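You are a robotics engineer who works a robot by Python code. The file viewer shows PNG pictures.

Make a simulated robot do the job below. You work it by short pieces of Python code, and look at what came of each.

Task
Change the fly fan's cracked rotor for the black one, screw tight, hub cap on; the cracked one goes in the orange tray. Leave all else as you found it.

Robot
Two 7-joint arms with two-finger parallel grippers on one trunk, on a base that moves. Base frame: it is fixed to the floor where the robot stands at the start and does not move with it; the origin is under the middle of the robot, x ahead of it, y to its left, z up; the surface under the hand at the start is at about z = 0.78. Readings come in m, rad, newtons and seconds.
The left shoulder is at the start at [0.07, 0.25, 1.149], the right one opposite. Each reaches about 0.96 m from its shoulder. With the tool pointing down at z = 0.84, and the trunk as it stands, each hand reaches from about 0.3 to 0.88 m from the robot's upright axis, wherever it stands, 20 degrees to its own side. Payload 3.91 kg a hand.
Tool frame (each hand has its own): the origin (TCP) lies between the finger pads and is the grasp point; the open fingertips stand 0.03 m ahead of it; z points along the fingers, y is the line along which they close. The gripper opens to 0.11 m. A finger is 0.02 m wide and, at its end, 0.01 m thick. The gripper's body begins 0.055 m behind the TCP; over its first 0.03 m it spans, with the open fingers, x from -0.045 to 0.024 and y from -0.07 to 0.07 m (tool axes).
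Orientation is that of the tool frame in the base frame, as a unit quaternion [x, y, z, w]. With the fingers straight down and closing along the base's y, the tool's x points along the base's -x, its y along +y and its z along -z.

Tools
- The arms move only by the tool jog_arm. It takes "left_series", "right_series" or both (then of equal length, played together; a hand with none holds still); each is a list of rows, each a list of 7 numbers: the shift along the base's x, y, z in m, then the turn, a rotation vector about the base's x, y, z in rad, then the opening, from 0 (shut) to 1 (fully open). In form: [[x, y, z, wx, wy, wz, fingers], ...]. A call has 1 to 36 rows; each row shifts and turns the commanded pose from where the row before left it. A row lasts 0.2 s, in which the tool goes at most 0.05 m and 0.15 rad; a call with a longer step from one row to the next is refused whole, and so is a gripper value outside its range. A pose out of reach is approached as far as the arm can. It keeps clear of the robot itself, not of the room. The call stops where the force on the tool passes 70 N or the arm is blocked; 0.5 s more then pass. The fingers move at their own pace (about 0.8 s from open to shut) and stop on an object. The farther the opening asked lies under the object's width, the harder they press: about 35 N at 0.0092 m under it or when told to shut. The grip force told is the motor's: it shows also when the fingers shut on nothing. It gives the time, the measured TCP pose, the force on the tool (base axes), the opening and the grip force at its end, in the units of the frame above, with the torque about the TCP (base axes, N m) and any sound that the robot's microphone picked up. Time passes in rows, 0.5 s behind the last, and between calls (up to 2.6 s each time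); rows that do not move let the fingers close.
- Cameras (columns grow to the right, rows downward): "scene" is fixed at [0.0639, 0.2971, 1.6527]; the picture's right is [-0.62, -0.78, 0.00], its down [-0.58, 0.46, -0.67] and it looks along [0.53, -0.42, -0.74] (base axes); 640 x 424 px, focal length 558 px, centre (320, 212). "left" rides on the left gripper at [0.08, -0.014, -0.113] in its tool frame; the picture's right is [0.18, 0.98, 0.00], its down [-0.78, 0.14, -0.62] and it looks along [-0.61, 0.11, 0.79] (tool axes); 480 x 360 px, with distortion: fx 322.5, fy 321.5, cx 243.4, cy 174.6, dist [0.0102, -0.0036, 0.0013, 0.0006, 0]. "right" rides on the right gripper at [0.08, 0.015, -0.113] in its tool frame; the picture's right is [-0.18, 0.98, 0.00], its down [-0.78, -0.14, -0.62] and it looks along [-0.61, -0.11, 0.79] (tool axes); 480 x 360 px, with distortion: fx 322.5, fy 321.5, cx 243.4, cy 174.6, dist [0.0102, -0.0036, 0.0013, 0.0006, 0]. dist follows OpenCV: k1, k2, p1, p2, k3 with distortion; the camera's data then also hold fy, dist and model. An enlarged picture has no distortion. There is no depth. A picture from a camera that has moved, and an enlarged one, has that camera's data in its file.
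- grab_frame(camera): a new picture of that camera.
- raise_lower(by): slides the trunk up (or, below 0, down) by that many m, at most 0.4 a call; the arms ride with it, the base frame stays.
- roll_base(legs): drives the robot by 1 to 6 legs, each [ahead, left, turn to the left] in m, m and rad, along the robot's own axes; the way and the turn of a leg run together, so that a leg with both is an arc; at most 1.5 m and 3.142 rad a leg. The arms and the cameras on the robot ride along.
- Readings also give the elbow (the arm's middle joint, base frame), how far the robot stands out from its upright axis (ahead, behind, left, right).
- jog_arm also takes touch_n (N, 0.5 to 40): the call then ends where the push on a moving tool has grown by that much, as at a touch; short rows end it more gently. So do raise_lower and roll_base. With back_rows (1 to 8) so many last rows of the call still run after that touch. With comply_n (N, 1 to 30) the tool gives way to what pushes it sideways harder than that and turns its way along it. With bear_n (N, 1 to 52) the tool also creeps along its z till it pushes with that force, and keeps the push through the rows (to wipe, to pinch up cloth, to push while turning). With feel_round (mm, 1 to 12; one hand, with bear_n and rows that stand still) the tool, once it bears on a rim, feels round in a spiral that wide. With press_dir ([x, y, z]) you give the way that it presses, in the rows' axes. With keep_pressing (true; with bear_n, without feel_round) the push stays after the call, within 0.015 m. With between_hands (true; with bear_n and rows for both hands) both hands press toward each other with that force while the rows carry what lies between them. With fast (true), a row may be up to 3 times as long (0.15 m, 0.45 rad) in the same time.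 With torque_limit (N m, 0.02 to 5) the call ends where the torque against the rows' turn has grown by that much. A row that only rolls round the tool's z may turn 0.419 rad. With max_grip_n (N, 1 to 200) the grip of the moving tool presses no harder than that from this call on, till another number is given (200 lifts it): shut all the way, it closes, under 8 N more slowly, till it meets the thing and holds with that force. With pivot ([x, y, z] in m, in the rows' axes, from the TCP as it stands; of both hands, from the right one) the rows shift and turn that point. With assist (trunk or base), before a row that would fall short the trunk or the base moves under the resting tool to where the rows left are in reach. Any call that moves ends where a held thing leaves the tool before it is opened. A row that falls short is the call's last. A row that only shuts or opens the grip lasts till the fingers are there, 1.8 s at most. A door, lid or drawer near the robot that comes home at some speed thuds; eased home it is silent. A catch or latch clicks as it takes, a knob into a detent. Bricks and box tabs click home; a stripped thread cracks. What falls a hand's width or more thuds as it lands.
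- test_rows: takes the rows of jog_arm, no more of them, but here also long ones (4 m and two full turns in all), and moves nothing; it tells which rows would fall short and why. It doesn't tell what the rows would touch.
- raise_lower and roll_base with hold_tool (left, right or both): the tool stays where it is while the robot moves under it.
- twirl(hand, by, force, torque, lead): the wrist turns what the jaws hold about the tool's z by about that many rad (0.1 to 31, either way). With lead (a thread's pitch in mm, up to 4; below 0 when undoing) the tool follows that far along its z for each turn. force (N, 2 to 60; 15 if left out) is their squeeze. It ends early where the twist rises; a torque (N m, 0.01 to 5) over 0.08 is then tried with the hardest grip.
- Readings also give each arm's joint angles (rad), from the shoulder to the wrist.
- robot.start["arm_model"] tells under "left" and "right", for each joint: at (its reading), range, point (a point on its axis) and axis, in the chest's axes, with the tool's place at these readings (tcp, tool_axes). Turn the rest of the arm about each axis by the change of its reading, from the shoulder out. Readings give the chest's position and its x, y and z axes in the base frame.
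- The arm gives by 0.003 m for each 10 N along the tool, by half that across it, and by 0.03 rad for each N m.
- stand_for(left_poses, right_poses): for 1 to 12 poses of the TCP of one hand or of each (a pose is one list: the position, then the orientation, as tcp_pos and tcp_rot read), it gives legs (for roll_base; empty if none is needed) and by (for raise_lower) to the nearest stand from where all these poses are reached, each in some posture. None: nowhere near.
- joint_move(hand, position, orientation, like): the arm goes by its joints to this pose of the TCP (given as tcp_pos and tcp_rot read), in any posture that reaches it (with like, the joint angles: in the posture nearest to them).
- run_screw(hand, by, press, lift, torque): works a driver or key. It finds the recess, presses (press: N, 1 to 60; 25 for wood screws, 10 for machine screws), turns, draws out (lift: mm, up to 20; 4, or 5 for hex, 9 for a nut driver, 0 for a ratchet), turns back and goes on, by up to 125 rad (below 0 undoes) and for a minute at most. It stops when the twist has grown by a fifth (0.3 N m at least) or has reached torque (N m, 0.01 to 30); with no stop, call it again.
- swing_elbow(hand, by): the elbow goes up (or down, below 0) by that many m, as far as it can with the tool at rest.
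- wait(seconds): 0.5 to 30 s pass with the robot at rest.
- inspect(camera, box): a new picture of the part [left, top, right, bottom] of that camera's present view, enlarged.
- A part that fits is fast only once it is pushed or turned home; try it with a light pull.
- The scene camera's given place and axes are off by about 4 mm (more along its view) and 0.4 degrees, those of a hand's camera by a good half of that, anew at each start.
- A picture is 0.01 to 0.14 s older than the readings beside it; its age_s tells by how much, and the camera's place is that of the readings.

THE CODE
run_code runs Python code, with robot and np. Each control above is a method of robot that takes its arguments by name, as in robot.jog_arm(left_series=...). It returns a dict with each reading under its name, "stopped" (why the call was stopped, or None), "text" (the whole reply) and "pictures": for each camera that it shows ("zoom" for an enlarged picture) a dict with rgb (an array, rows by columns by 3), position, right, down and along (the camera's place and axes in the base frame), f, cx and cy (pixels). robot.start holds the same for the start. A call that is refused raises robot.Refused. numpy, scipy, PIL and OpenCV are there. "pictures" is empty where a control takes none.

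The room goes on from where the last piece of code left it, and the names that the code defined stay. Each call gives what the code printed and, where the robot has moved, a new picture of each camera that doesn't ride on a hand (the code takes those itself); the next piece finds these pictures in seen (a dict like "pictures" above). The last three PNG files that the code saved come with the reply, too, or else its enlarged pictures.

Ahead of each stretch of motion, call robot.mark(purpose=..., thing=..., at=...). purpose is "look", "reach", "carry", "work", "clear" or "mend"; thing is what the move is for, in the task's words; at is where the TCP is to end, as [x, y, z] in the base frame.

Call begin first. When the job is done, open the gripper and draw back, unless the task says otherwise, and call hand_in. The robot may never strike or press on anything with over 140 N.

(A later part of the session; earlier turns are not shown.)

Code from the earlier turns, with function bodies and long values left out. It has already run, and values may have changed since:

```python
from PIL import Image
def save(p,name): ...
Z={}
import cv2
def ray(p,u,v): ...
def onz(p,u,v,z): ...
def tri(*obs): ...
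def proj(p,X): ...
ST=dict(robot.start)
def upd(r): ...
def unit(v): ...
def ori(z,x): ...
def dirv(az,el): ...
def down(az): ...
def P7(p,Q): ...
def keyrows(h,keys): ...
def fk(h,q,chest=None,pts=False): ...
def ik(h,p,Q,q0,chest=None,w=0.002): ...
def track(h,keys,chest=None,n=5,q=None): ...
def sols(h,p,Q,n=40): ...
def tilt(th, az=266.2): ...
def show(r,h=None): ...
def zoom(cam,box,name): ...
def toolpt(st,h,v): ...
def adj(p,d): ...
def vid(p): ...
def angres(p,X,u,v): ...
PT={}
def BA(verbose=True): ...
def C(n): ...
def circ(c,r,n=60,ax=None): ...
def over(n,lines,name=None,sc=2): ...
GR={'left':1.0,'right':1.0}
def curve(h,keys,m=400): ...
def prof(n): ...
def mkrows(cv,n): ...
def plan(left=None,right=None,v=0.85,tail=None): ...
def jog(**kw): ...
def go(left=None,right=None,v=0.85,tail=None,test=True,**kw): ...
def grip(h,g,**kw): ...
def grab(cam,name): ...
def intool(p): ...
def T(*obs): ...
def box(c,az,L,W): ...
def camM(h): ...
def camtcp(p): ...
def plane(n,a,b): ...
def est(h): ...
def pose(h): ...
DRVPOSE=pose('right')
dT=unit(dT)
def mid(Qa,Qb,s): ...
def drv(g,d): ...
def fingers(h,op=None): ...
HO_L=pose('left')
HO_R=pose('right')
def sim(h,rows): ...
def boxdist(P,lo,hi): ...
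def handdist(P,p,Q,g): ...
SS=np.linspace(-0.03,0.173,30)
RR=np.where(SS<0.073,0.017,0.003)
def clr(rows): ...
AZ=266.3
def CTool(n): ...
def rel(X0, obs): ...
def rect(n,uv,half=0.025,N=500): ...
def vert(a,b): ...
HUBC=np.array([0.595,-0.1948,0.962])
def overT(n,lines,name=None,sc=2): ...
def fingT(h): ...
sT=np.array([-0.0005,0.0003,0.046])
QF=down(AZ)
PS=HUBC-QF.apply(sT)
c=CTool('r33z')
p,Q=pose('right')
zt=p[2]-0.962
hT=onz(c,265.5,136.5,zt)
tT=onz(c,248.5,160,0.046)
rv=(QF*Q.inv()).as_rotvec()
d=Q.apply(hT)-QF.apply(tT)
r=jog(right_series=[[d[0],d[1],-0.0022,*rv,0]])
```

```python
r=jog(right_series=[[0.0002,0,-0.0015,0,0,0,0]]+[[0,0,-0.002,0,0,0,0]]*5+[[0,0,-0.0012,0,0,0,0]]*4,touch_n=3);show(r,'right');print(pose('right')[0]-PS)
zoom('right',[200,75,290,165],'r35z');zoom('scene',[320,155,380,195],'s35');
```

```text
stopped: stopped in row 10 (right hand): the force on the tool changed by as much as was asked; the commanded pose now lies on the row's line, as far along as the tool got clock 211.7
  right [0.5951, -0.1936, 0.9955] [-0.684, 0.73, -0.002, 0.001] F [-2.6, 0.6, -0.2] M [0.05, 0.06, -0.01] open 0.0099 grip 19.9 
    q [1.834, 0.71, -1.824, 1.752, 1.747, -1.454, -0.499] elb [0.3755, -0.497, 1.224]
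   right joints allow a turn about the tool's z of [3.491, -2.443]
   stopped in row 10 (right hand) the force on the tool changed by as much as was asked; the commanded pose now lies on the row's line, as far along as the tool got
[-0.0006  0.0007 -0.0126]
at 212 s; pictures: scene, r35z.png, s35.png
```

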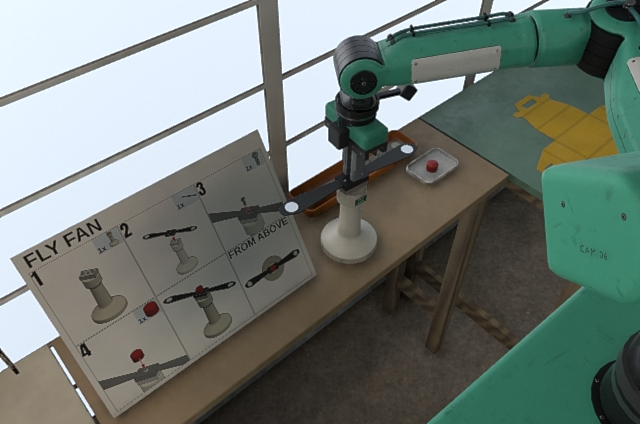

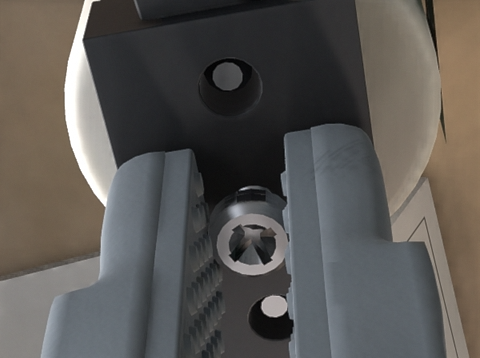

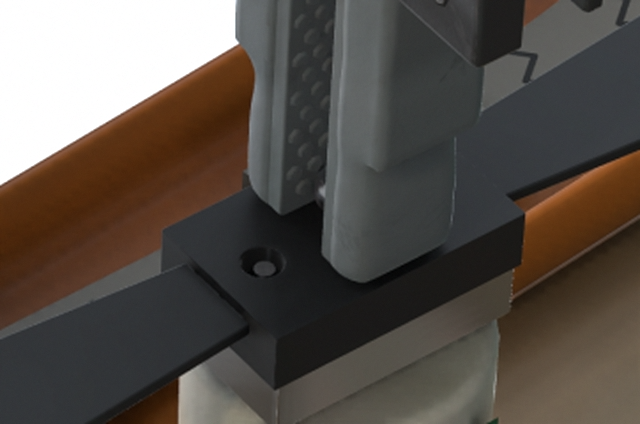

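```python
robot.mark(purpose='work',thing='screw',at=[*HUBC[:2],0.993])
r=jog(right_series=[[-0.0003,0,-0.0004,0,0,0,0]]);show(r,'right')
r=upd(robot.twirl(hand='right',by=9.5,force=12,lead=1.0));print(r['text']);GR['right']=ST['right_opening']/0.11
zoom('right',[200,75,290,165],'r36z');zoom('scene',[320,155,380,195],'s36');
```

```text
stopped: None clock 212.1
  right [0.595, -0.1936, 0.9955] [-0.684, 0.73, -0.002, 0.001] F [-2.6, 0.4, 2.5] M [0.01, 0.06, 0.03] open 0.0099 grip 19.9 
    q [1.834, 0.71, -1.824, 1.752, 1.747, -1.454, -0.499] elb [0.3755, -0.497, 1.224]
   right joints allow a turn about the tool's z of [3.491, -2.443]
clock: 237.5
left_tcp_pos: [0.5293, 0.3844, 1.2125]
left_tcp_rot: [0.901, -0.434, 0.002, 0.008]
left_contact_force: [0.8, -0.3, 0.3]
left_mean force: [0.25, 0.22, -0.98]
left_moment: [-0.02, -0.01, 0.0]
left_opening: 0.0288
left_gripper_force: 35.0
left_joint angles: [2.206, 1.058, -1.731, 1.696, -1.192, 1.909, -0.216]
left_elbow: [0.2455, 0.5882, 1.2713]
right_tcp_pos: [0.5944, -0.1946, 0.9949]
right_tcp_rot: [-0.657, 0.754, -0.002, 0.004]
right_contact_force: [0.2, 0.8, -0.8]
right_mean force: [-0.78, -0.09, -0.09]
right_moment: [-0.05, -0.02, -0.03]
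right_opening: 0.017
right_gripper_force: 0.1
right_joint angles: [1.339, 0.681, -1.15, 1.758, 1.426, -1.859, -0.417]
right_elbow: [0.3868, -0.4866, 1.0776]
trunk travel left (down, up): [-0.583, 0.357]
robot x, y, heading: [0.0014, 0.0038, 0.002]
stands out: [0.654, 0.29, 0.665, 0.57]
chest position: [0.0054, 0.0005, 1.1472]
chest axes: [[1.0, 0.0, -0.0042], [0.0, 1.0, -0.0006], [0.0042, 0.0006, 1.0]]
fingers rolled: 9.495
strokes: 6
at 238 s; pictures: scene, r36z.png, s36.png
```

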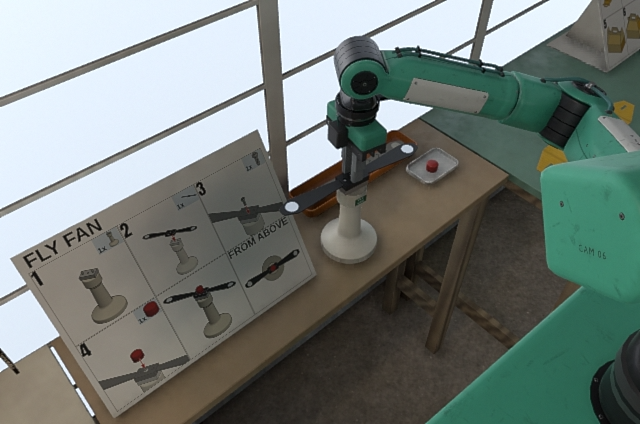

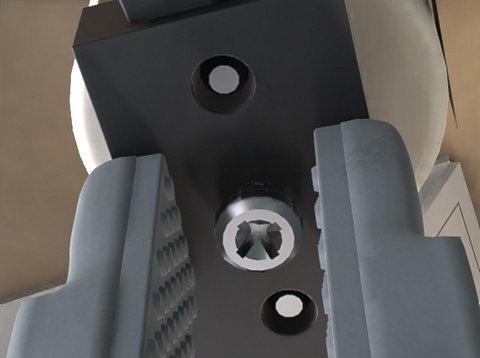

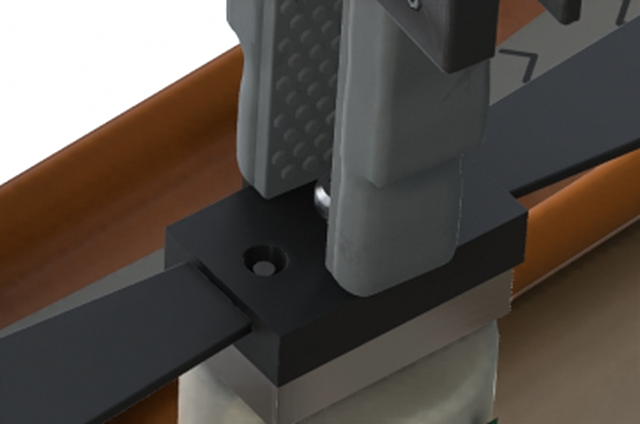

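```python
def headh(n,h1,h2,hd):
    c=C(n);m=(onz(c,*h1,0.962)+onz(c,*h2,0.962))/2;o,d=ray(c,*hd);t=((m-o)[:2]@d[:2])/(d[:2]@d[:2]);return o+d*t-m,m
print(headh('r35z',(230,88),(276,320),(252.5,244.5)))
print(headh('r36z',(224,83.5),(289.5,312),(259.5,240)))
print(pose('right')[0],pose('right')[1].as_matrix()[:,2])
```

```text
(array([ 0.0003, -0.0001,  0.0081]), array([ 0.5939, -0.1944,  0.962 ]))
(array([-0.0001,  0.    ,  0.0084]), array([ 0.5942, -0.195 ,  0.962 ]))
[ 0.5949 -0.1948  0.9945] [ 0.009  0.002 -1.   ]
at 238 s; pictures: none, as the robot has not moved
```

```python
def crop(n,X,half=0.012,N=420):
    c=C(n);u,v=proj(c,X);s=half*c['f']/((X-c['position'])@c['along']);t=np.linspace(-s,s,N)
    im=cv2.remap(c['rgb'],(u+t[None,:]+0*t[:,None]).astype('f4'),(v+t[:,None]+0*t[None,:]).astype('f4'),cv2.INTER_CUBIC)
    return (255*(im/255.)**0.6).astype('u1')
X=np.array([0.595,-0.1948,0.968])
Image.fromarray(np.vstack([np.hstack([crop(n,X) for n in ('s18','s35','s36')]),np.hstack([crop(n,X) for n in ('s15','s16','s14')])])).save('cmp.png')
Image.fromarray(np.hstack([cv2.resize((255*(Z[n]['rgb'][:,140:380]/255.)**0.55).astype('u1'),None,fx=2.5,fy=2.5,interpolation=cv2.INTER_CUBIC) for n in ('r35z','r36z')])).save('cmp2.png')
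```

```text
at 238 s; pictures: cmp.png, cmp2.png
```

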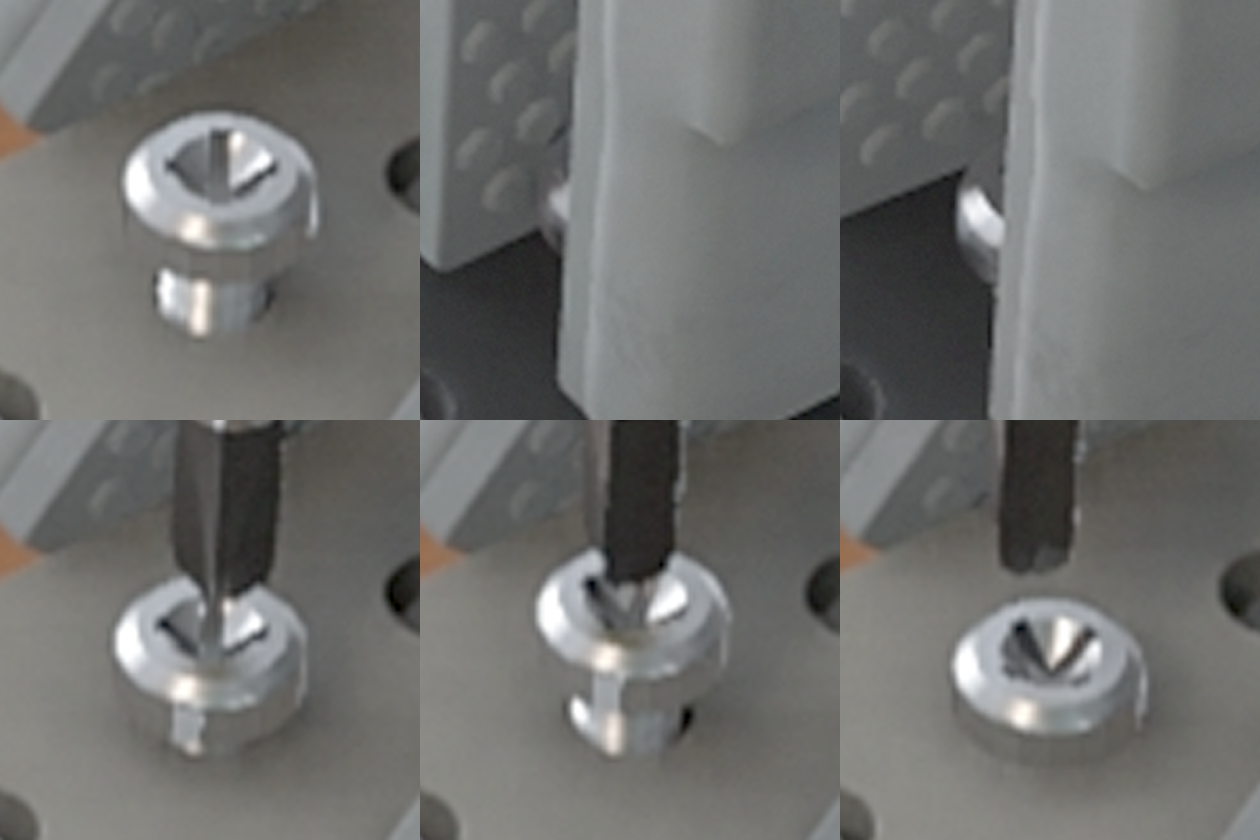

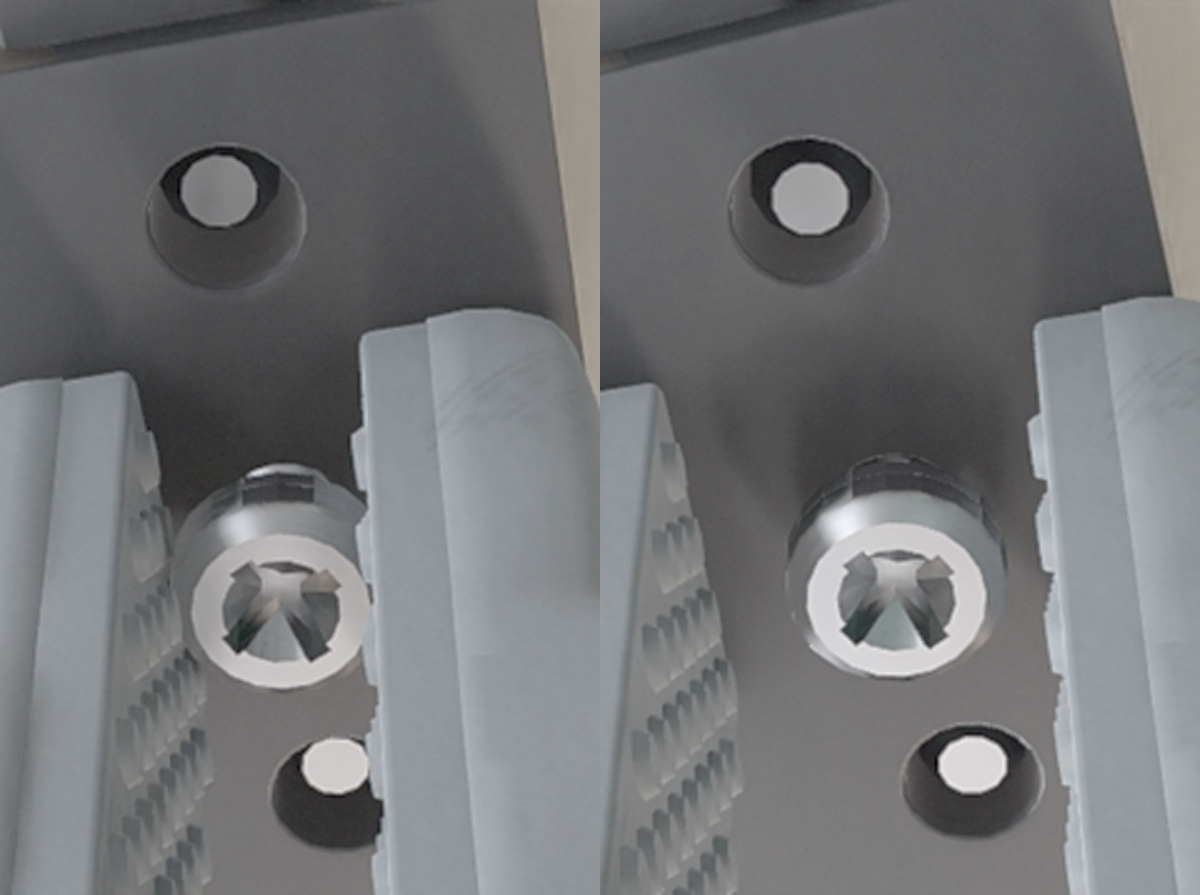

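```python
r=upd(robot.twirl(hand='right',by=15.7,force=12,lead=0.7));show(r,'right');GR['right']=ST['right_opening']/0.11
zoom('right',[200,75,290,165],'r37z');zoom('scene',[320,155,380,195],'s37')
Image.fromarray(np.hstack([crop(n,X) for n in ('s36','s37','s14')])).save('cmp.png')
```

```text
stopped: None clock 273.5
  right [0.5936, -0.1954, 0.9942] [-0.655, 0.756, -0.002, 0.009] F [-0.7, 0.3, -0.6] M [0.01, -0.02, 0.01] open 0.0181 grip 0.1 
    q [1.285, 0.667, -1.073, 1.761, 1.388, -1.899, -0.422] elb [0.3851, -0.4827, 1.0643]
   left_mean force [-0.04, -0.1, -0.83]
   right_mean force [-1.37, 0.4, -0.31]
   fingers rolled 15.708
   strokes 7
at 274 s; pictures: scene, r37z.png, s37.png, cmp.png
```

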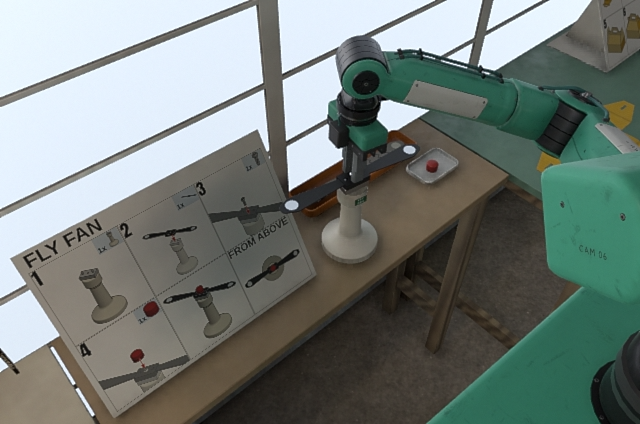

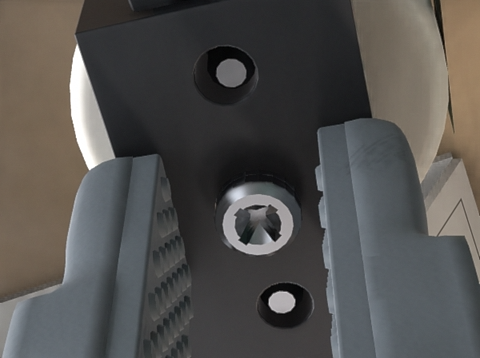

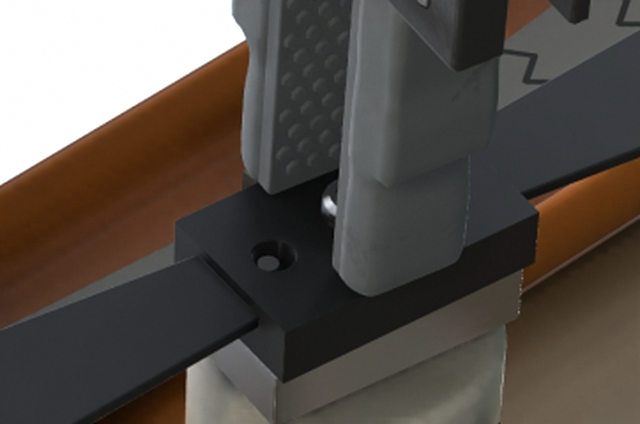

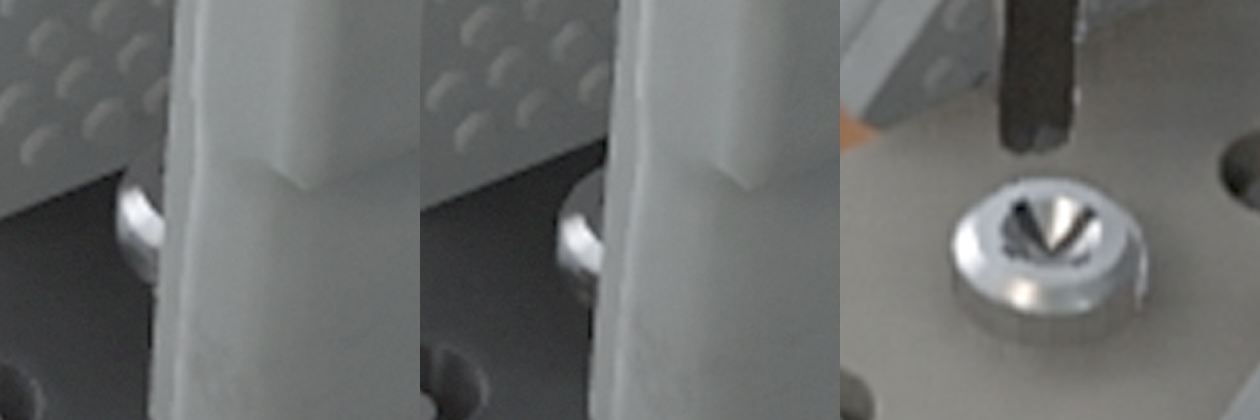

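```python
c=C('r37z');h1,h2=onz(c,226,74.5,0.962),onz(c,285,305,0.962);p1_,p2_=onz(c,231.5,72.5,0.960),onz(c,282,302,0.960)
azf=lambda v: np.degrees(np.arctan2(v[1],v[0]))%360
print((h1+h2)/2,azf(h1-h2),(p1_+p2_)/2,azf(p1_-p2_),onz(C('s37'),273,255,0.962))
HUBC=np.array([0.5945,-0.1962,0.962]);AZ2=266.3
QH=tilt(42,AZ2);zH=QH.as_matrix()[:,2];PH=HUBC+0.005*dirv(AZ2,0)+[0,0,-0.004]-0.03*zH
p,Q=pose('right');pL,QL_=pose('left');tipT=np.array([-0.001,-0.0025,0.1765])
QL2=down(azf(QL_.as_matrix()[:,0]));PL2=HUBC+[0,0,0.005+0.02]-QL2.apply(tipT)
rR=plan(right=[(p+[0,-0.006,0.008],mid(Q,QH,0.3),.45),(PH+[0,-0.002,0.012],mid(Q,QH,0.85),.45),(PH,QH,.45)],v=0.6)['right_series']
rL=plan(left=[(PL2+[-0.005,0.06,0.02],QL2,0),(PL2,QL2,0)],v=0.85)['left_series']
rR+= [[0,0,0,0,0,0,.45]]*(len(rL)-len(rR));rows=dict(left_series=rL,right_series=rR)
print(clr(rows),robot.test_rows(**rows)['text'])
for s in sim('right',rR)[:12]: print(np.round(s[0]+s[1].apply([0.01,0,0.03]),4),round(s[2]*0.11,3))
```

```text
[ 0.5932 -0.1972  0.962 ] 264.4766117335168 [ 0.5933 -0.1964  0.96  ] 262.7912753191505 [ 0.596 -0.18   0.962]
[0.507 0.493 0.466 0.438 0.408 0.38  0.352 0.317 0.278 0.238 0.198 0.159 0.121 0.084 0.052 0.031 0.024] every row is in reach
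[ 0.5929 -0.2056  0.9643] 0.018
[ 0.5931 -0.2052  0.9664] 0.027
[ 0.5934 -0.2048  0.9697] 0.042
[ 0.5937 -0.205   0.971 ] 0.049
[ 0.5938 -0.2065  0.9704] 0.05
[ 0.5937 -0.2098  0.969 ] 0.05
[ 0.5936 -0.213   0.9669] 0.05
[ 0.5935 -0.2146  0.9643] 0.05
[ 0.5936 -0.213   0.9607] 0.05
[ 0.5937 -0.2103  0.9547] 0.05
[ 0.5937 -0.2086  0.9513] 0.05
[ 0.5937 -0.2086  0.9513] 0.05
at 274 s; pictures: scene
```

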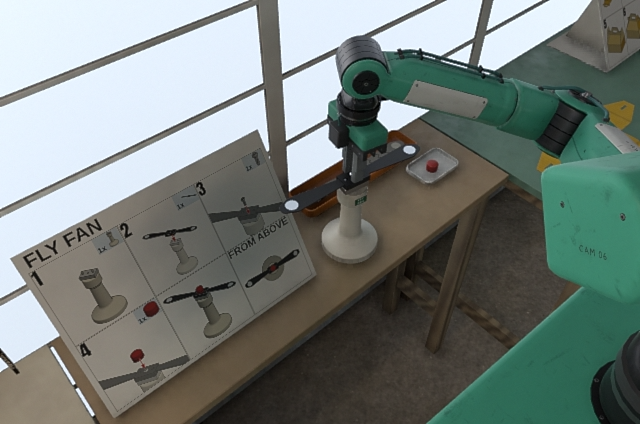

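```python
HUBC=np.array([0.594,-0.1967,0.962]);AZ2=263.6
QH=tilt(42,AZ2);zH=QH.as_matrix()[:,2];PH=HUBC+0.005*dirv(AZ2,0)+[0,0,-0.0045]-0.03*zH;PL2=HUBC+[0,0,0.005+0.018]-QL2.apply(tipT)
rR=plan(right=[(p+[0,-0.006,0.008],mid(Q,QH,0.3),.45),(PH+[0,-0.002,0.012],mid(Q,QH,0.85),.45),(PH,QH,.45)],v=0.6)['right_series']
rL=plan(left=[(PL2+[-0.005,0.06,0.02],QL2,0),(PL2,QL2,0)],v=0.85)['left_series']
rR+= [[0,0,0,0,0,0,.42]]*(len(rL)-len(rR))
robot.mark(purpose='reach',thing='screw (driver in left hand; right hand steadies the black rotor)',at=(PL2-[0,0,0.012]).tolist())
r=jog(left_series=rL,right_series=rR,max_grip_n=200);show(r)
zoom('right',[170,90,330,220],'r38z');zoom('left',[200,5,280,65],'l38z');zoom('scene',[300,140,406,210],'s38');
```

```text
stopped: None clock 277.2
  left [0.5921, -0.2, 1.1621] [0.901, -0.434, 0.002, 0.001] F [0.1, 0.0, -0.8] M [-0.02, 0.01, 0.02] open 0.0288 grip 35.5 
    q [2.018, -0.26, -1.691, 0.878, -1.093, 1.663, 0.236] elb [0.4153, 0.1272, 1.3118]
  right [0.5915, -0.2242, 0.9802] [-0.623, 0.695, 0.237, 0.269] F [-0.6, -0.7, -0.6] M [0.01, 0.01, 0.03] open 0.0461 grip 0.1 
    q [0.998, 0.93, -0.853, 1.796, 1.777, -1.314, -0.749] elb [0.2873, -0.5634, 1.0222]
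   left joints allow a turn about the tool's z of [3.142, -2.793]
   right joints allow a turn about the tool's z of [3.84, -2.269]
at 277 s; pictures: scene, r38z.png, l38z.png, s38.png
```

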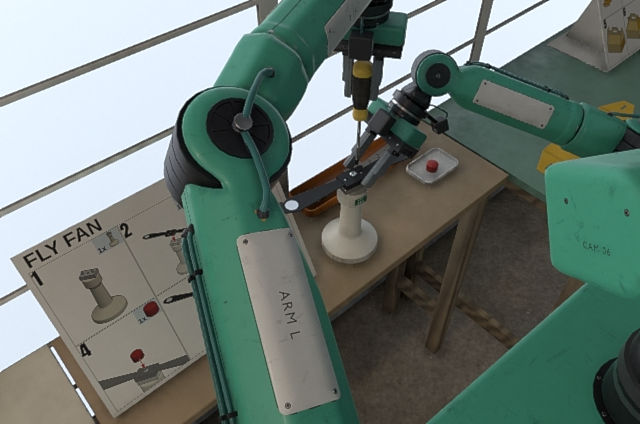

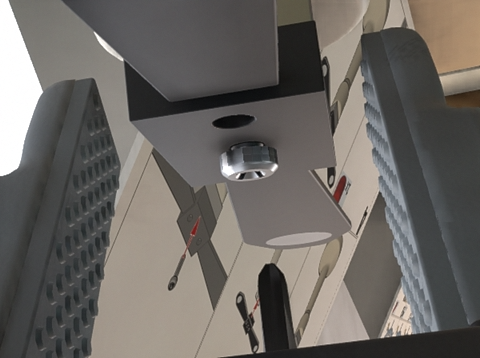

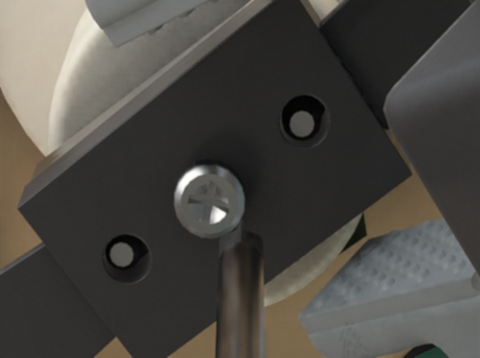

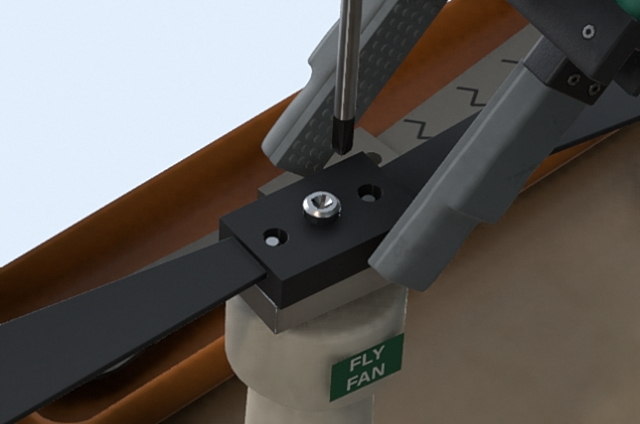

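```python
SC2,e=T(('r38z',249.5,173.5),('l38z',209,203),('s38',322,202));print(SC2,e)
tp,e=rel(SC2,[('r38z',(249.5,173.5),(269.5,264)),('l38z',(209,203),(240,222)),('s38',(322,202),(343,153))]);print(tp-SC2,e)
pL,QL_=pose('left');print('tip in left tool',QL_.inv().apply(tp-pL))
pR,QR=pose('right');X_=QR.inv().apply(SC2-pR);o,dd=ray(CTool('r38z'),249.5,173.5);print(X_,o+dd*((X_-o)@dd))
sh=(o+dd*((X_-o)@dd))[1]-0.0004;dR=QR.apply([0,sh,0]);dL=SC2+[0,0,0.0055]-tp;print(dR,dL)
r=jog(left_series=[[dL[0]*.6,dL[1]*.6,dL[2]*.4,0,0,0,0],[dL[0]*.4,dL[1]*.4,dL[2]*.4,0,0,0,0],[0,0,dL[2]*.2,0,0,0,0],[0]*7],
      right_series=[[*dR,0,0,0,0.36],[0]*7,[0]*7,[0]*7],max_grip_n=200);show(r)
zoom('right',[200,110,280,170],'r39z');zoom('left',[200,5,280,65],'l39z');zoom('scene',[300,140,406,210],'s39');
```

```text
[ 0.5945 -0.1966  0.9671] [0.001, 0.001, 0.0001]
[-0.0021 -0.0051  0.018 ] [0.0005, 0.0006, 0.0001]
tip in left tool [0.0002 0.     0.1765]
[-0.0123  0.0011  0.0276] [-0.0127  0.0011  0.0273]
[-0.0007  0.0001 -0.    ] [ 0.0021  0.0051 -0.0125]
stopped: None clock 278.7
  left [0.594, -0.1947, 1.149] [0.901, -0.434, 0.002, 0.002] F [-0.1, 0.2, -0.5] M [0.0, 0.03, 0.0] open 0.0288 grip 35.2 
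    q [2.002, -0.237, -1.7, 0.916, -1.101, 1.642, 0.246] elb [0.4186, 0.1367, 1.3052]
  right [0.5907, -0.222, 0.9793] [-0.621, 0.696, 0.237, 0.27] F [0.9, -0.9, -1.0] M [-0.01, -0.02, -0.05] open 0.0313 grip 35.2 
    q [0.997, 0.932, -0.853, 1.803, 1.773, -1.312, -0.742] elb [0.2868, -0.5622, 1.0218]
   left joints allow a turn about the tool's z of [3.142, -2.793]
   right joints allow a turn about the tool's z of [3.84, -2.269]
at 279 s; pictures: scene, r39z.png, l39z.png, s39.png
```

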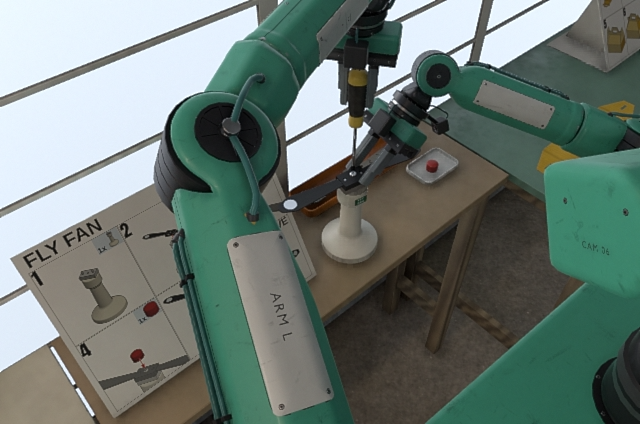

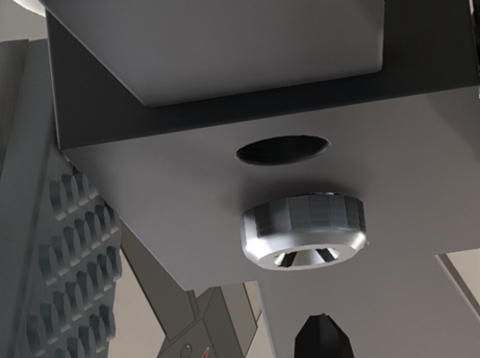

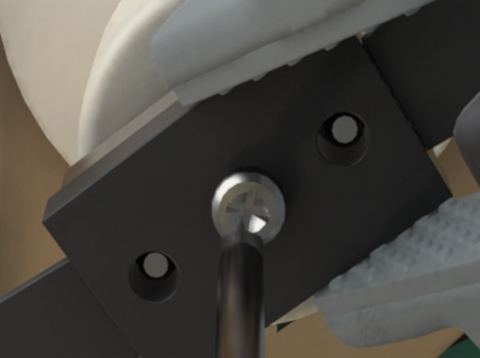

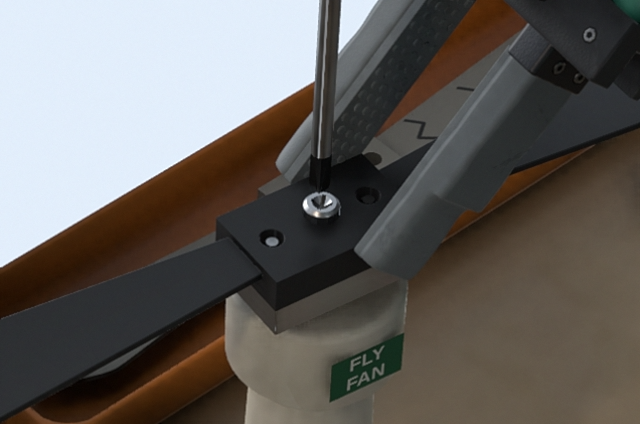

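```python
tp,e=rel(SC2,[('r39z',(306,258),(322,314)),('l39z',(248,211),(240,222)),('s39',(322,202),(320,192))]);print(tp-SC2,e)
robot.mark(purpose='work',thing='screw',at=[0.594,-0.196,1.14])
r=upd(robot.run_screw(hand='left',by=12.0,press=12,lift=4));print(r['text'])
zoom('right',[200,110,280,170],'r40z');zoom('left',[200,5,280,65],'l40z');zoom('scene',[300,140,406,210],'s40');
```

```text
[-0.      0.0011  0.0047] [0.0006, 0.0006, 0.0001]
clock: 304.4
left_tcp_pos: [0.5943, -0.1956, 1.1395]
left_tcp_rot: [-0.029, 1.0, 0.0, -0.004]
left_contact_force: [0.0, -0.6, 1.2]
left_moment: [0.03, 0.08, 0.04]
left_opening: 0.0288
left_gripper_force: 35.6
left_joint angles: [1.874, -0.236, -1.494, 0.916, -1.33, 1.751, -1.899]
left_elbow: [0.4349, 0.1375, 1.262]
right_tcp_pos: [0.5893, -0.2225, 0.9799]
right_tcp_rot: [-0.619, 0.699, 0.237, 0.27]
right_contact_force: [-0.4, 0.4, 0.3]
right_moment: [0.03, 0.01, -0.29]
right_opening: 0.0313
right_gripper_force: 35.0
right_joint angles: [0.997, 0.934, -0.853, 1.803, 1.775, -1.309, -0.735]
right_elbow: [0.2866, -0.5629, 1.023]
trunk travel left (down, up): [-0.581, 0.359]
robot x, y, heading: [0.0013, 0.0038, 0.002]
stands out: [0.647, 0.29, 0.319, 0.651]
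chest position: [0.0052, -0.0019, 1.1462]
chest axes: [[1.0, -0.0001, -0.0041], [0.0001, 1.0, 0.0021], [0.0041, -0.0021, 1.0]]
turned: 6.493
stopped: the twist has grown
at 304 s; pictures: scene, r40z.png, l40z.png, s40.png
```

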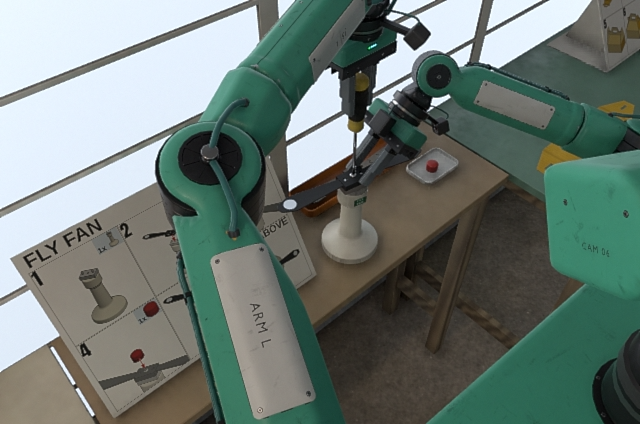

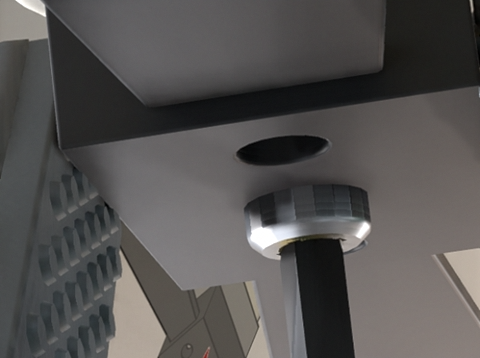

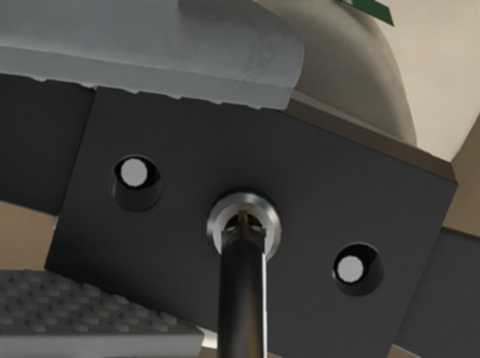

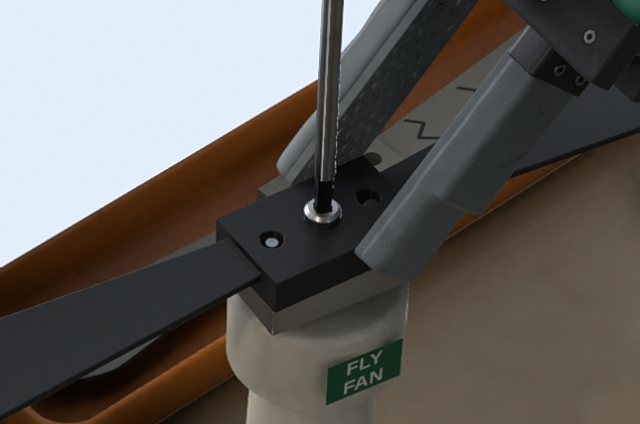

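```python
az0=azf(pose('left')[1].as_matrix()[:,0])
r=jog(left_series=[[0]*7]*2+[[0,0,0,0,0,-0.018,0]]*22,bear_n=14,torque_limit=0.5);print(r['text'])
print(az0,azf(pose('left')[1].as_matrix()[:,0]))
zoom('right',[200,110,280,170],'r41z');zoom('left',[200,5,280,65],'l41z');zoom('scene',[300,140,406,210],'s41');
```

```text
clock: 306.4
left_tcp_pos: [0.5942, -0.1956, 1.1395]
left_tcp_rot: [-0.002, 1.0, 0.0, -0.004]
left_contact_force: [0.2, -0.2, 0.2]
left_moment: [0.1, 0.06, 0.16]
left_opening: 0.0288
left_gripper_force: 34.9
left_joint angles: [1.873, -0.237, -1.491, 0.915, -1.333, 1.752, -1.955]
left_elbow: [0.4349, 0.1374, 1.2619]
right_tcp_pos: [0.5893, -0.2225, 0.9799]
right_tcp_rot: [-0.618, 0.699, 0.237, 0.271]
right_contact_force: [-0.7, 0.3, -0.9]
right_moment: [0.02, 0.03, -0.14]
right_opening: 0.0313
right_gripper_force: 35.2
right_joint angles: [0.995, 0.934, -0.852, 1.805, 1.773, -1.307, -0.733]
right_elbow: [0.2866, -0.5629, 1.023]
left joints allow a turn about the tool's z of: [1.047, -5.061]
trunk travel left (down, up): [-0.581, 0.359]
robot x, y, heading: [0.0014, 0.0038, 0.002]
stands out: [0.647, 0.29, 0.32, 0.651]
chest position: [0.0051, -0.0018, 1.1462]
chest axes: [[1.0, 0.0001, -0.004], [0.0, 1.0, 0.002], [0.004, -0.002, 1.0]]
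stopped in row 8 (left hand): the torque grew by the amount asked; the commanded pose is now the measured one
183.3144641349683 180.18216984949362
at 306 s; pictures: scene, r41z.png, l41z.png, s41.png
```

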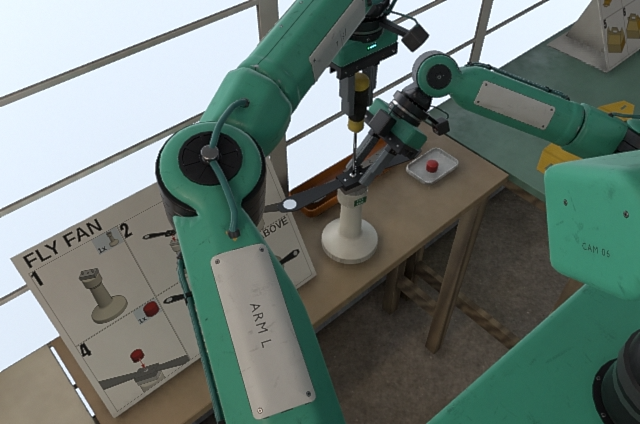

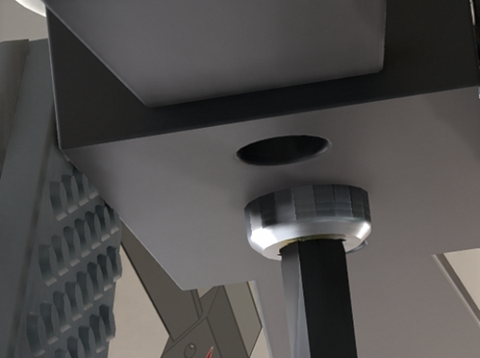

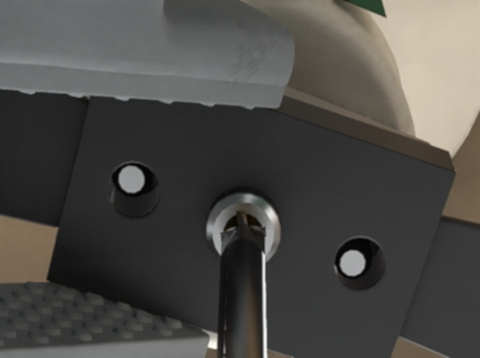

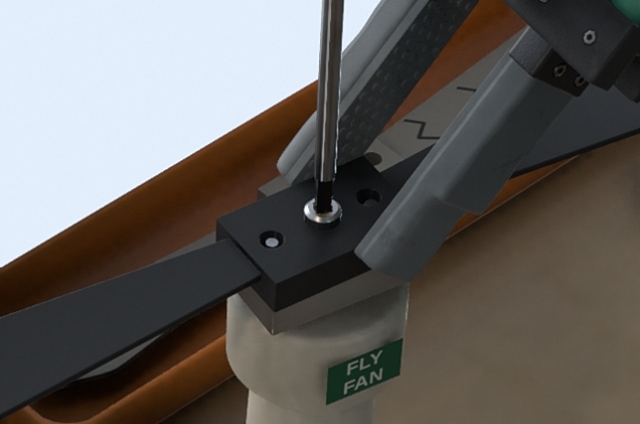

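```python
robot.mark(purpose='clear',thing='screw',at=[0.594,-0.196,1.17])
r=jog(left_series=[[0,0,0.002,0,0,0.012,0],[0,0,0.008,0,0,0,0],[0,0,0.012,0,0,0,0]],right_series=[[0]*7,[0,0,0,0,0,0,.3],[0,0,0,0,0,0,.5]]);show(r)
zoom('right',[200,110,280,170],'r42z');zoom('left',[200,5,280,65],'l42z');zoom('scene',[300,140,406,210],'s42')
pR,QR=pose('right');pL,QL_=pose('left');zR=HO_R[1].as_matrix()[:,2]
KL=[([0.525,-0.175,1.168],mid(HO_L[1],QL_,0.75),0),(HO_L[0],HO_L[1],0)]
KR=[(pR-0.05*zH,QR,.5),(HO_R[0]-0.05*zR+[0.003,0,-0.012],mid(HO_R[1],QR,0.15),.5),(HO_R[0],HO_R[1],.5)]
rows=plan(KL,KR,0.6);print(clr(rows),robot.test_rows(**rows)['text'])
```

```text
stopped: None clock 307.4
  left [0.5933, -0.194, 1.1621] [-0.004, 1.0, -0.001, -0.002] F [-0.4, 0.0, -1.5] M [-0.01, 0.01, -0.01] open 0.0288 grip 35.2 
    q [1.902, -0.241, -1.473, 0.894, -1.323, 1.775, -1.955] elb [0.4324, 0.1341, 1.2718]
  right [0.5896, -0.2229, 0.9797] [-0.619, 0.699, 0.234, 0.27] F [0.0, 0.1, -0.7] M [0.01, -0.01, -0.03] open 0.055 grip 0.1 
    q [0.997, 0.935, -0.853, 1.808, 1.766, -1.306, -0.731] elb [0.2877, -0.5621, 1.0207]
   left joints allow a turn about the tool's z of [1.047, -5.061]
   right joints allow a turn about the tool's z of [3.84, -2.269]
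[0.029 0.021 0.025 0.036 0.038 0.04  0.035 0.034 0.018 0.009 0.009] every row is in reach
at 307 s; pictures: scene, r42z.png, l42z.png, s42.png
```

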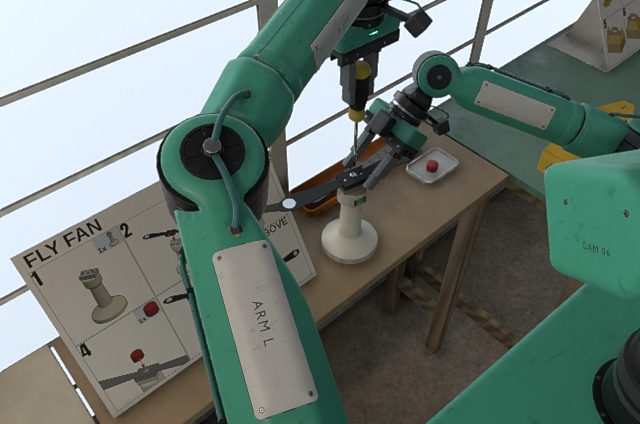

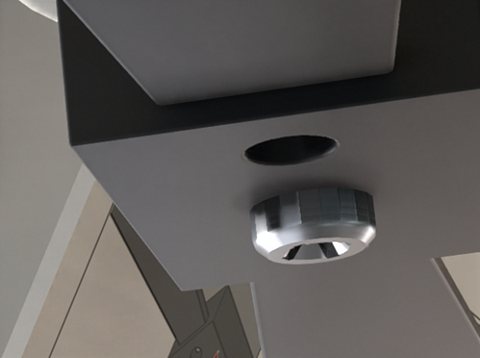

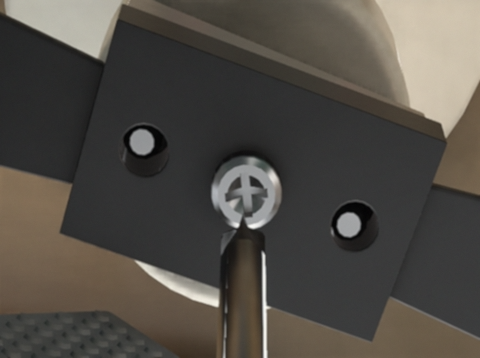

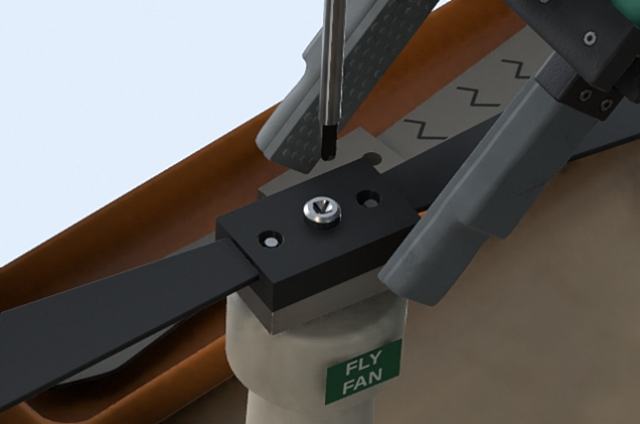

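```python
SC3,e=T(('r42z',315,251),('l42z',246,194),('s42',322,206.5));print(SC3,e)
robot.mark(purpose='carry',thing='screwdriver',at=HO_L[0].tolist())
r=go(KL,KR,v=0.6)
print(pose('left')[0]-HO_L[0],pose('right')[0]-HO_R[0])
zoom('right',[150,0,350,210],'r43z');zoom('left',[150,20,350,230],'l43z');zoom('scene',[365,105,471,175],'s43');
```

```text
[ 0.5934 -0.1955  0.9662] [0.0012, 0.0009, 0.0004]
stopped: None clock 310.0
  left [0.5086, -0.1923, 1.1335] [-0.002, 0.963, -0.268, 0.004] F [0.4, 0.8, -1.0] M [0.05, -0.02, -0.01] open 0.0288 grip 34.9 
    q [1.702, 0.087, -1.326, 1.58, -1.421, 1.276, -1.614] elb [0.4645, 0.2645, 1.203]
  right [0.5117, -0.238, 1.0984] [0.593, -0.59, -0.389, -0.386] F [-0.8, 0.0, -0.2] M [0.0, -0.01, 0.01] open 0.055 grip 0.1 
    q [0.853, 1.1, -0.581, 1.948, 2.283, -1.213, -0.897] elb [0.2256, -0.5989, 1.0335]
   left joints allow a turn about the tool's z of [1.396, -5.76]
   right joints allow a turn about the tool's z of [4.189, -2.269]
[-0.0006 -0.0008 -0.0002] [0.0006 0.0004 0.0004]
at 310 s; pictures: scene, r43z.png, l43z.png, s43.png
```

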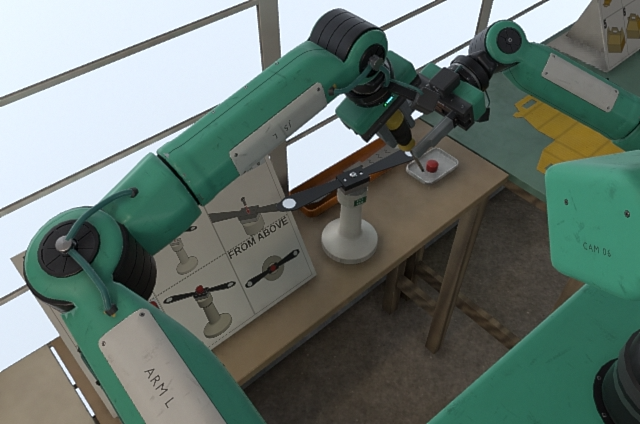

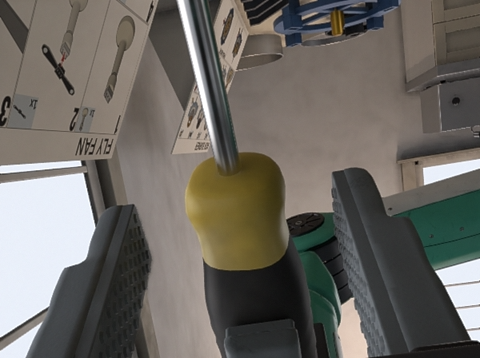

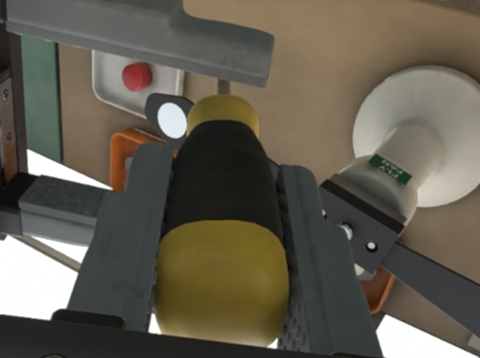

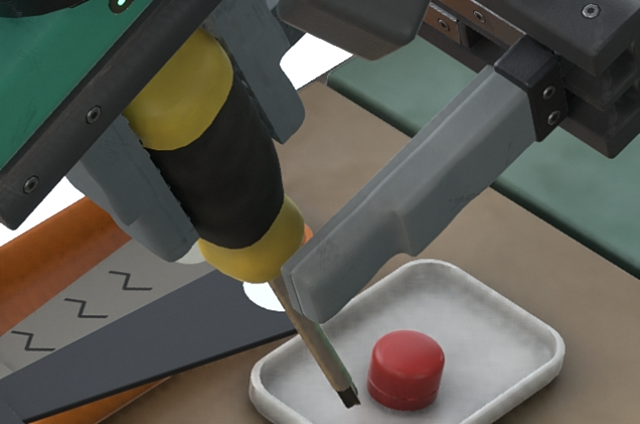

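```python
r=jog(right_series=[[-0.002,0,-0.0007,0,0,0,.35],[0]*7,[0]*7],max_grip_n=200);show(r)
pL,QL_=pose('left');pR,QR=pose('right')
tipR=QR.inv().apply(pL+QL_.apply([0,0,0.1765])-pR);dR_=QR.inv().apply(QL_.apply([0,0,1]));print('now',tipR,dR_,'before',DRVPOSE[1].inv().apply(PT['tip']-DRVPOSE[0]),dT)
assert 0.024<ST['right_opening']<0.031
r=jog(left_series=[[0,0,0,0,0,0,.45]])
zoom('right',[150,0,350,210],'r44z')
dl=QL_.as_matrix()[:,2];pD,QDm=DRVPOSE
KL=[(pL-0.085*dl,QL_,.45),([0.50,0.0,1.24],mid(QL_,down(180),0.6),.6),([0.50,0.22,1.20],down(180),.8)]
KR=[(pR+0.02*dl,QR,0),([0.512,-0.38,1.02],mid(QDm,QR,0.65),0),(pD+[-0.008,0,0.07],mid(QDm,QR,0.08),0),(pD+[0,0,0.016],QDm,0)]
rows=plan(KL,KR,0.75)
Ls=sim('left',rows['left_series']);Rs=sim('right',rows['right_series'])
for l_,r_ in zip(Ls,Rs):
    P=r_[0]+r_[1].apply(tipR-np.outer(0.173-SS,dR_));print(round(np.min(handdist(P,*l_)-RR),3),np.round(l_[1].inv().apply(P[0]-l_[0]),3),np.round(P[-1],3),np.round(r_[0]+r_[1].apply([.026,-.07,-.055]),3))
```

```text
stopped: None clock 311.2
  left [0.5084, -0.1909, 1.1322] [-0.001, 0.964, -0.267, 0.005] F [1.1, 1.3, -2.4] M [0.06, -0.12, 0.02] open 0.0288 grip 35.6 
    q [1.702, 0.087, -1.328, 1.581, -1.422, 1.276, -1.613] elb [0.4651, 0.2696, 1.2054]
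  right [0.5097, -0.2381, 1.097] [0.592, -0.591, -0.389, -0.386] F [-0.4, -0.3, 1.7] M [0.12, 0.07, 0.03] open 0.0269 grip 35.0 
    q [0.845, 1.107, -0.576, 1.951, 2.288, -1.211, -0.901] elb [0.2232, -0.6048, 1.0364]
   left_mean force [0.48, 0.66, -1.78]
   right_mean force [-0.38, -0.32, 1.03]
   right joints allow a turn about the tool's z of [4.189, -2.269]
now [ 0.124  -0.0021  0.0063] [ 0.9912 -0.0106 -0.1317] before [ 0.1221 -0.0014  0.0069] [ 0.9933  0.     -0.1159]
0.007 [ 0.     0.001 -0.025] [ 0.511 -0.283  0.98 ] [ 0.579 -0.3    1.095]
0.003 [0.    0.005 0.01 ] [ 0.511 -0.291  0.966] [ 0.579 -0.308  1.08 ]
0.034 [ 0.    -0.005  0.077] [ 0.511 -0.322  0.949] [ 0.58  -0.335  1.063]
0.092 [ 0.    -0.032  0.139] [ 0.512 -0.36   0.941] [ 0.58  -0.366  1.056]
0.149 [-0.001 -0.083  0.191] [ 0.514 -0.4    0.936] [ 0.581 -0.397  1.052]
0.209 [-0.004 -0.147  0.231] [ 0.516 -0.44   0.931] [ 0.583 -0.425  1.046]
0.261 [-0.007 -0.205  0.259] [ 0.519 -0.463  0.921] [ 0.584 -0.436  1.035]
0.308 [-0.01  -0.255  0.281] [ 0.523 -0.477  0.91 ] [ 0.588 -0.438  1.021]
0.353 [-0.014 -0.302  0.302] [ 0.529 -0.489  0.899] [ 0.593 -0.439  1.005]
0.399 [-0.018 -0.352  0.32 ] [ 0.535 -0.498  0.886] [ 0.598 -0.437  0.988]
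0.445 [-0.024 -0.401  0.336] [ 0.542 -0.506  0.872] [ 0.604 -0.435  0.967]
0.493 [-0.03  -0.449  0.356] [ 0.55  -0.512  0.851] [ 0.611 -0.431  0.939]
0.538 [-0.035 -0.494  0.373] [ 0.557 -0.515  0.826] [ 0.616 -0.428  0.909]
0.565 [-0.038 -0.521  0.383] [ 0.56  -0.516  0.807] [ 0.619 -0.427  0.888]
0.578 [-0.04  -0.535  0.388] [ 0.562 -0.516  0.797] [ 0.621 -0.426  0.877]
at 312 s; pictures: scene, r44z.png
```

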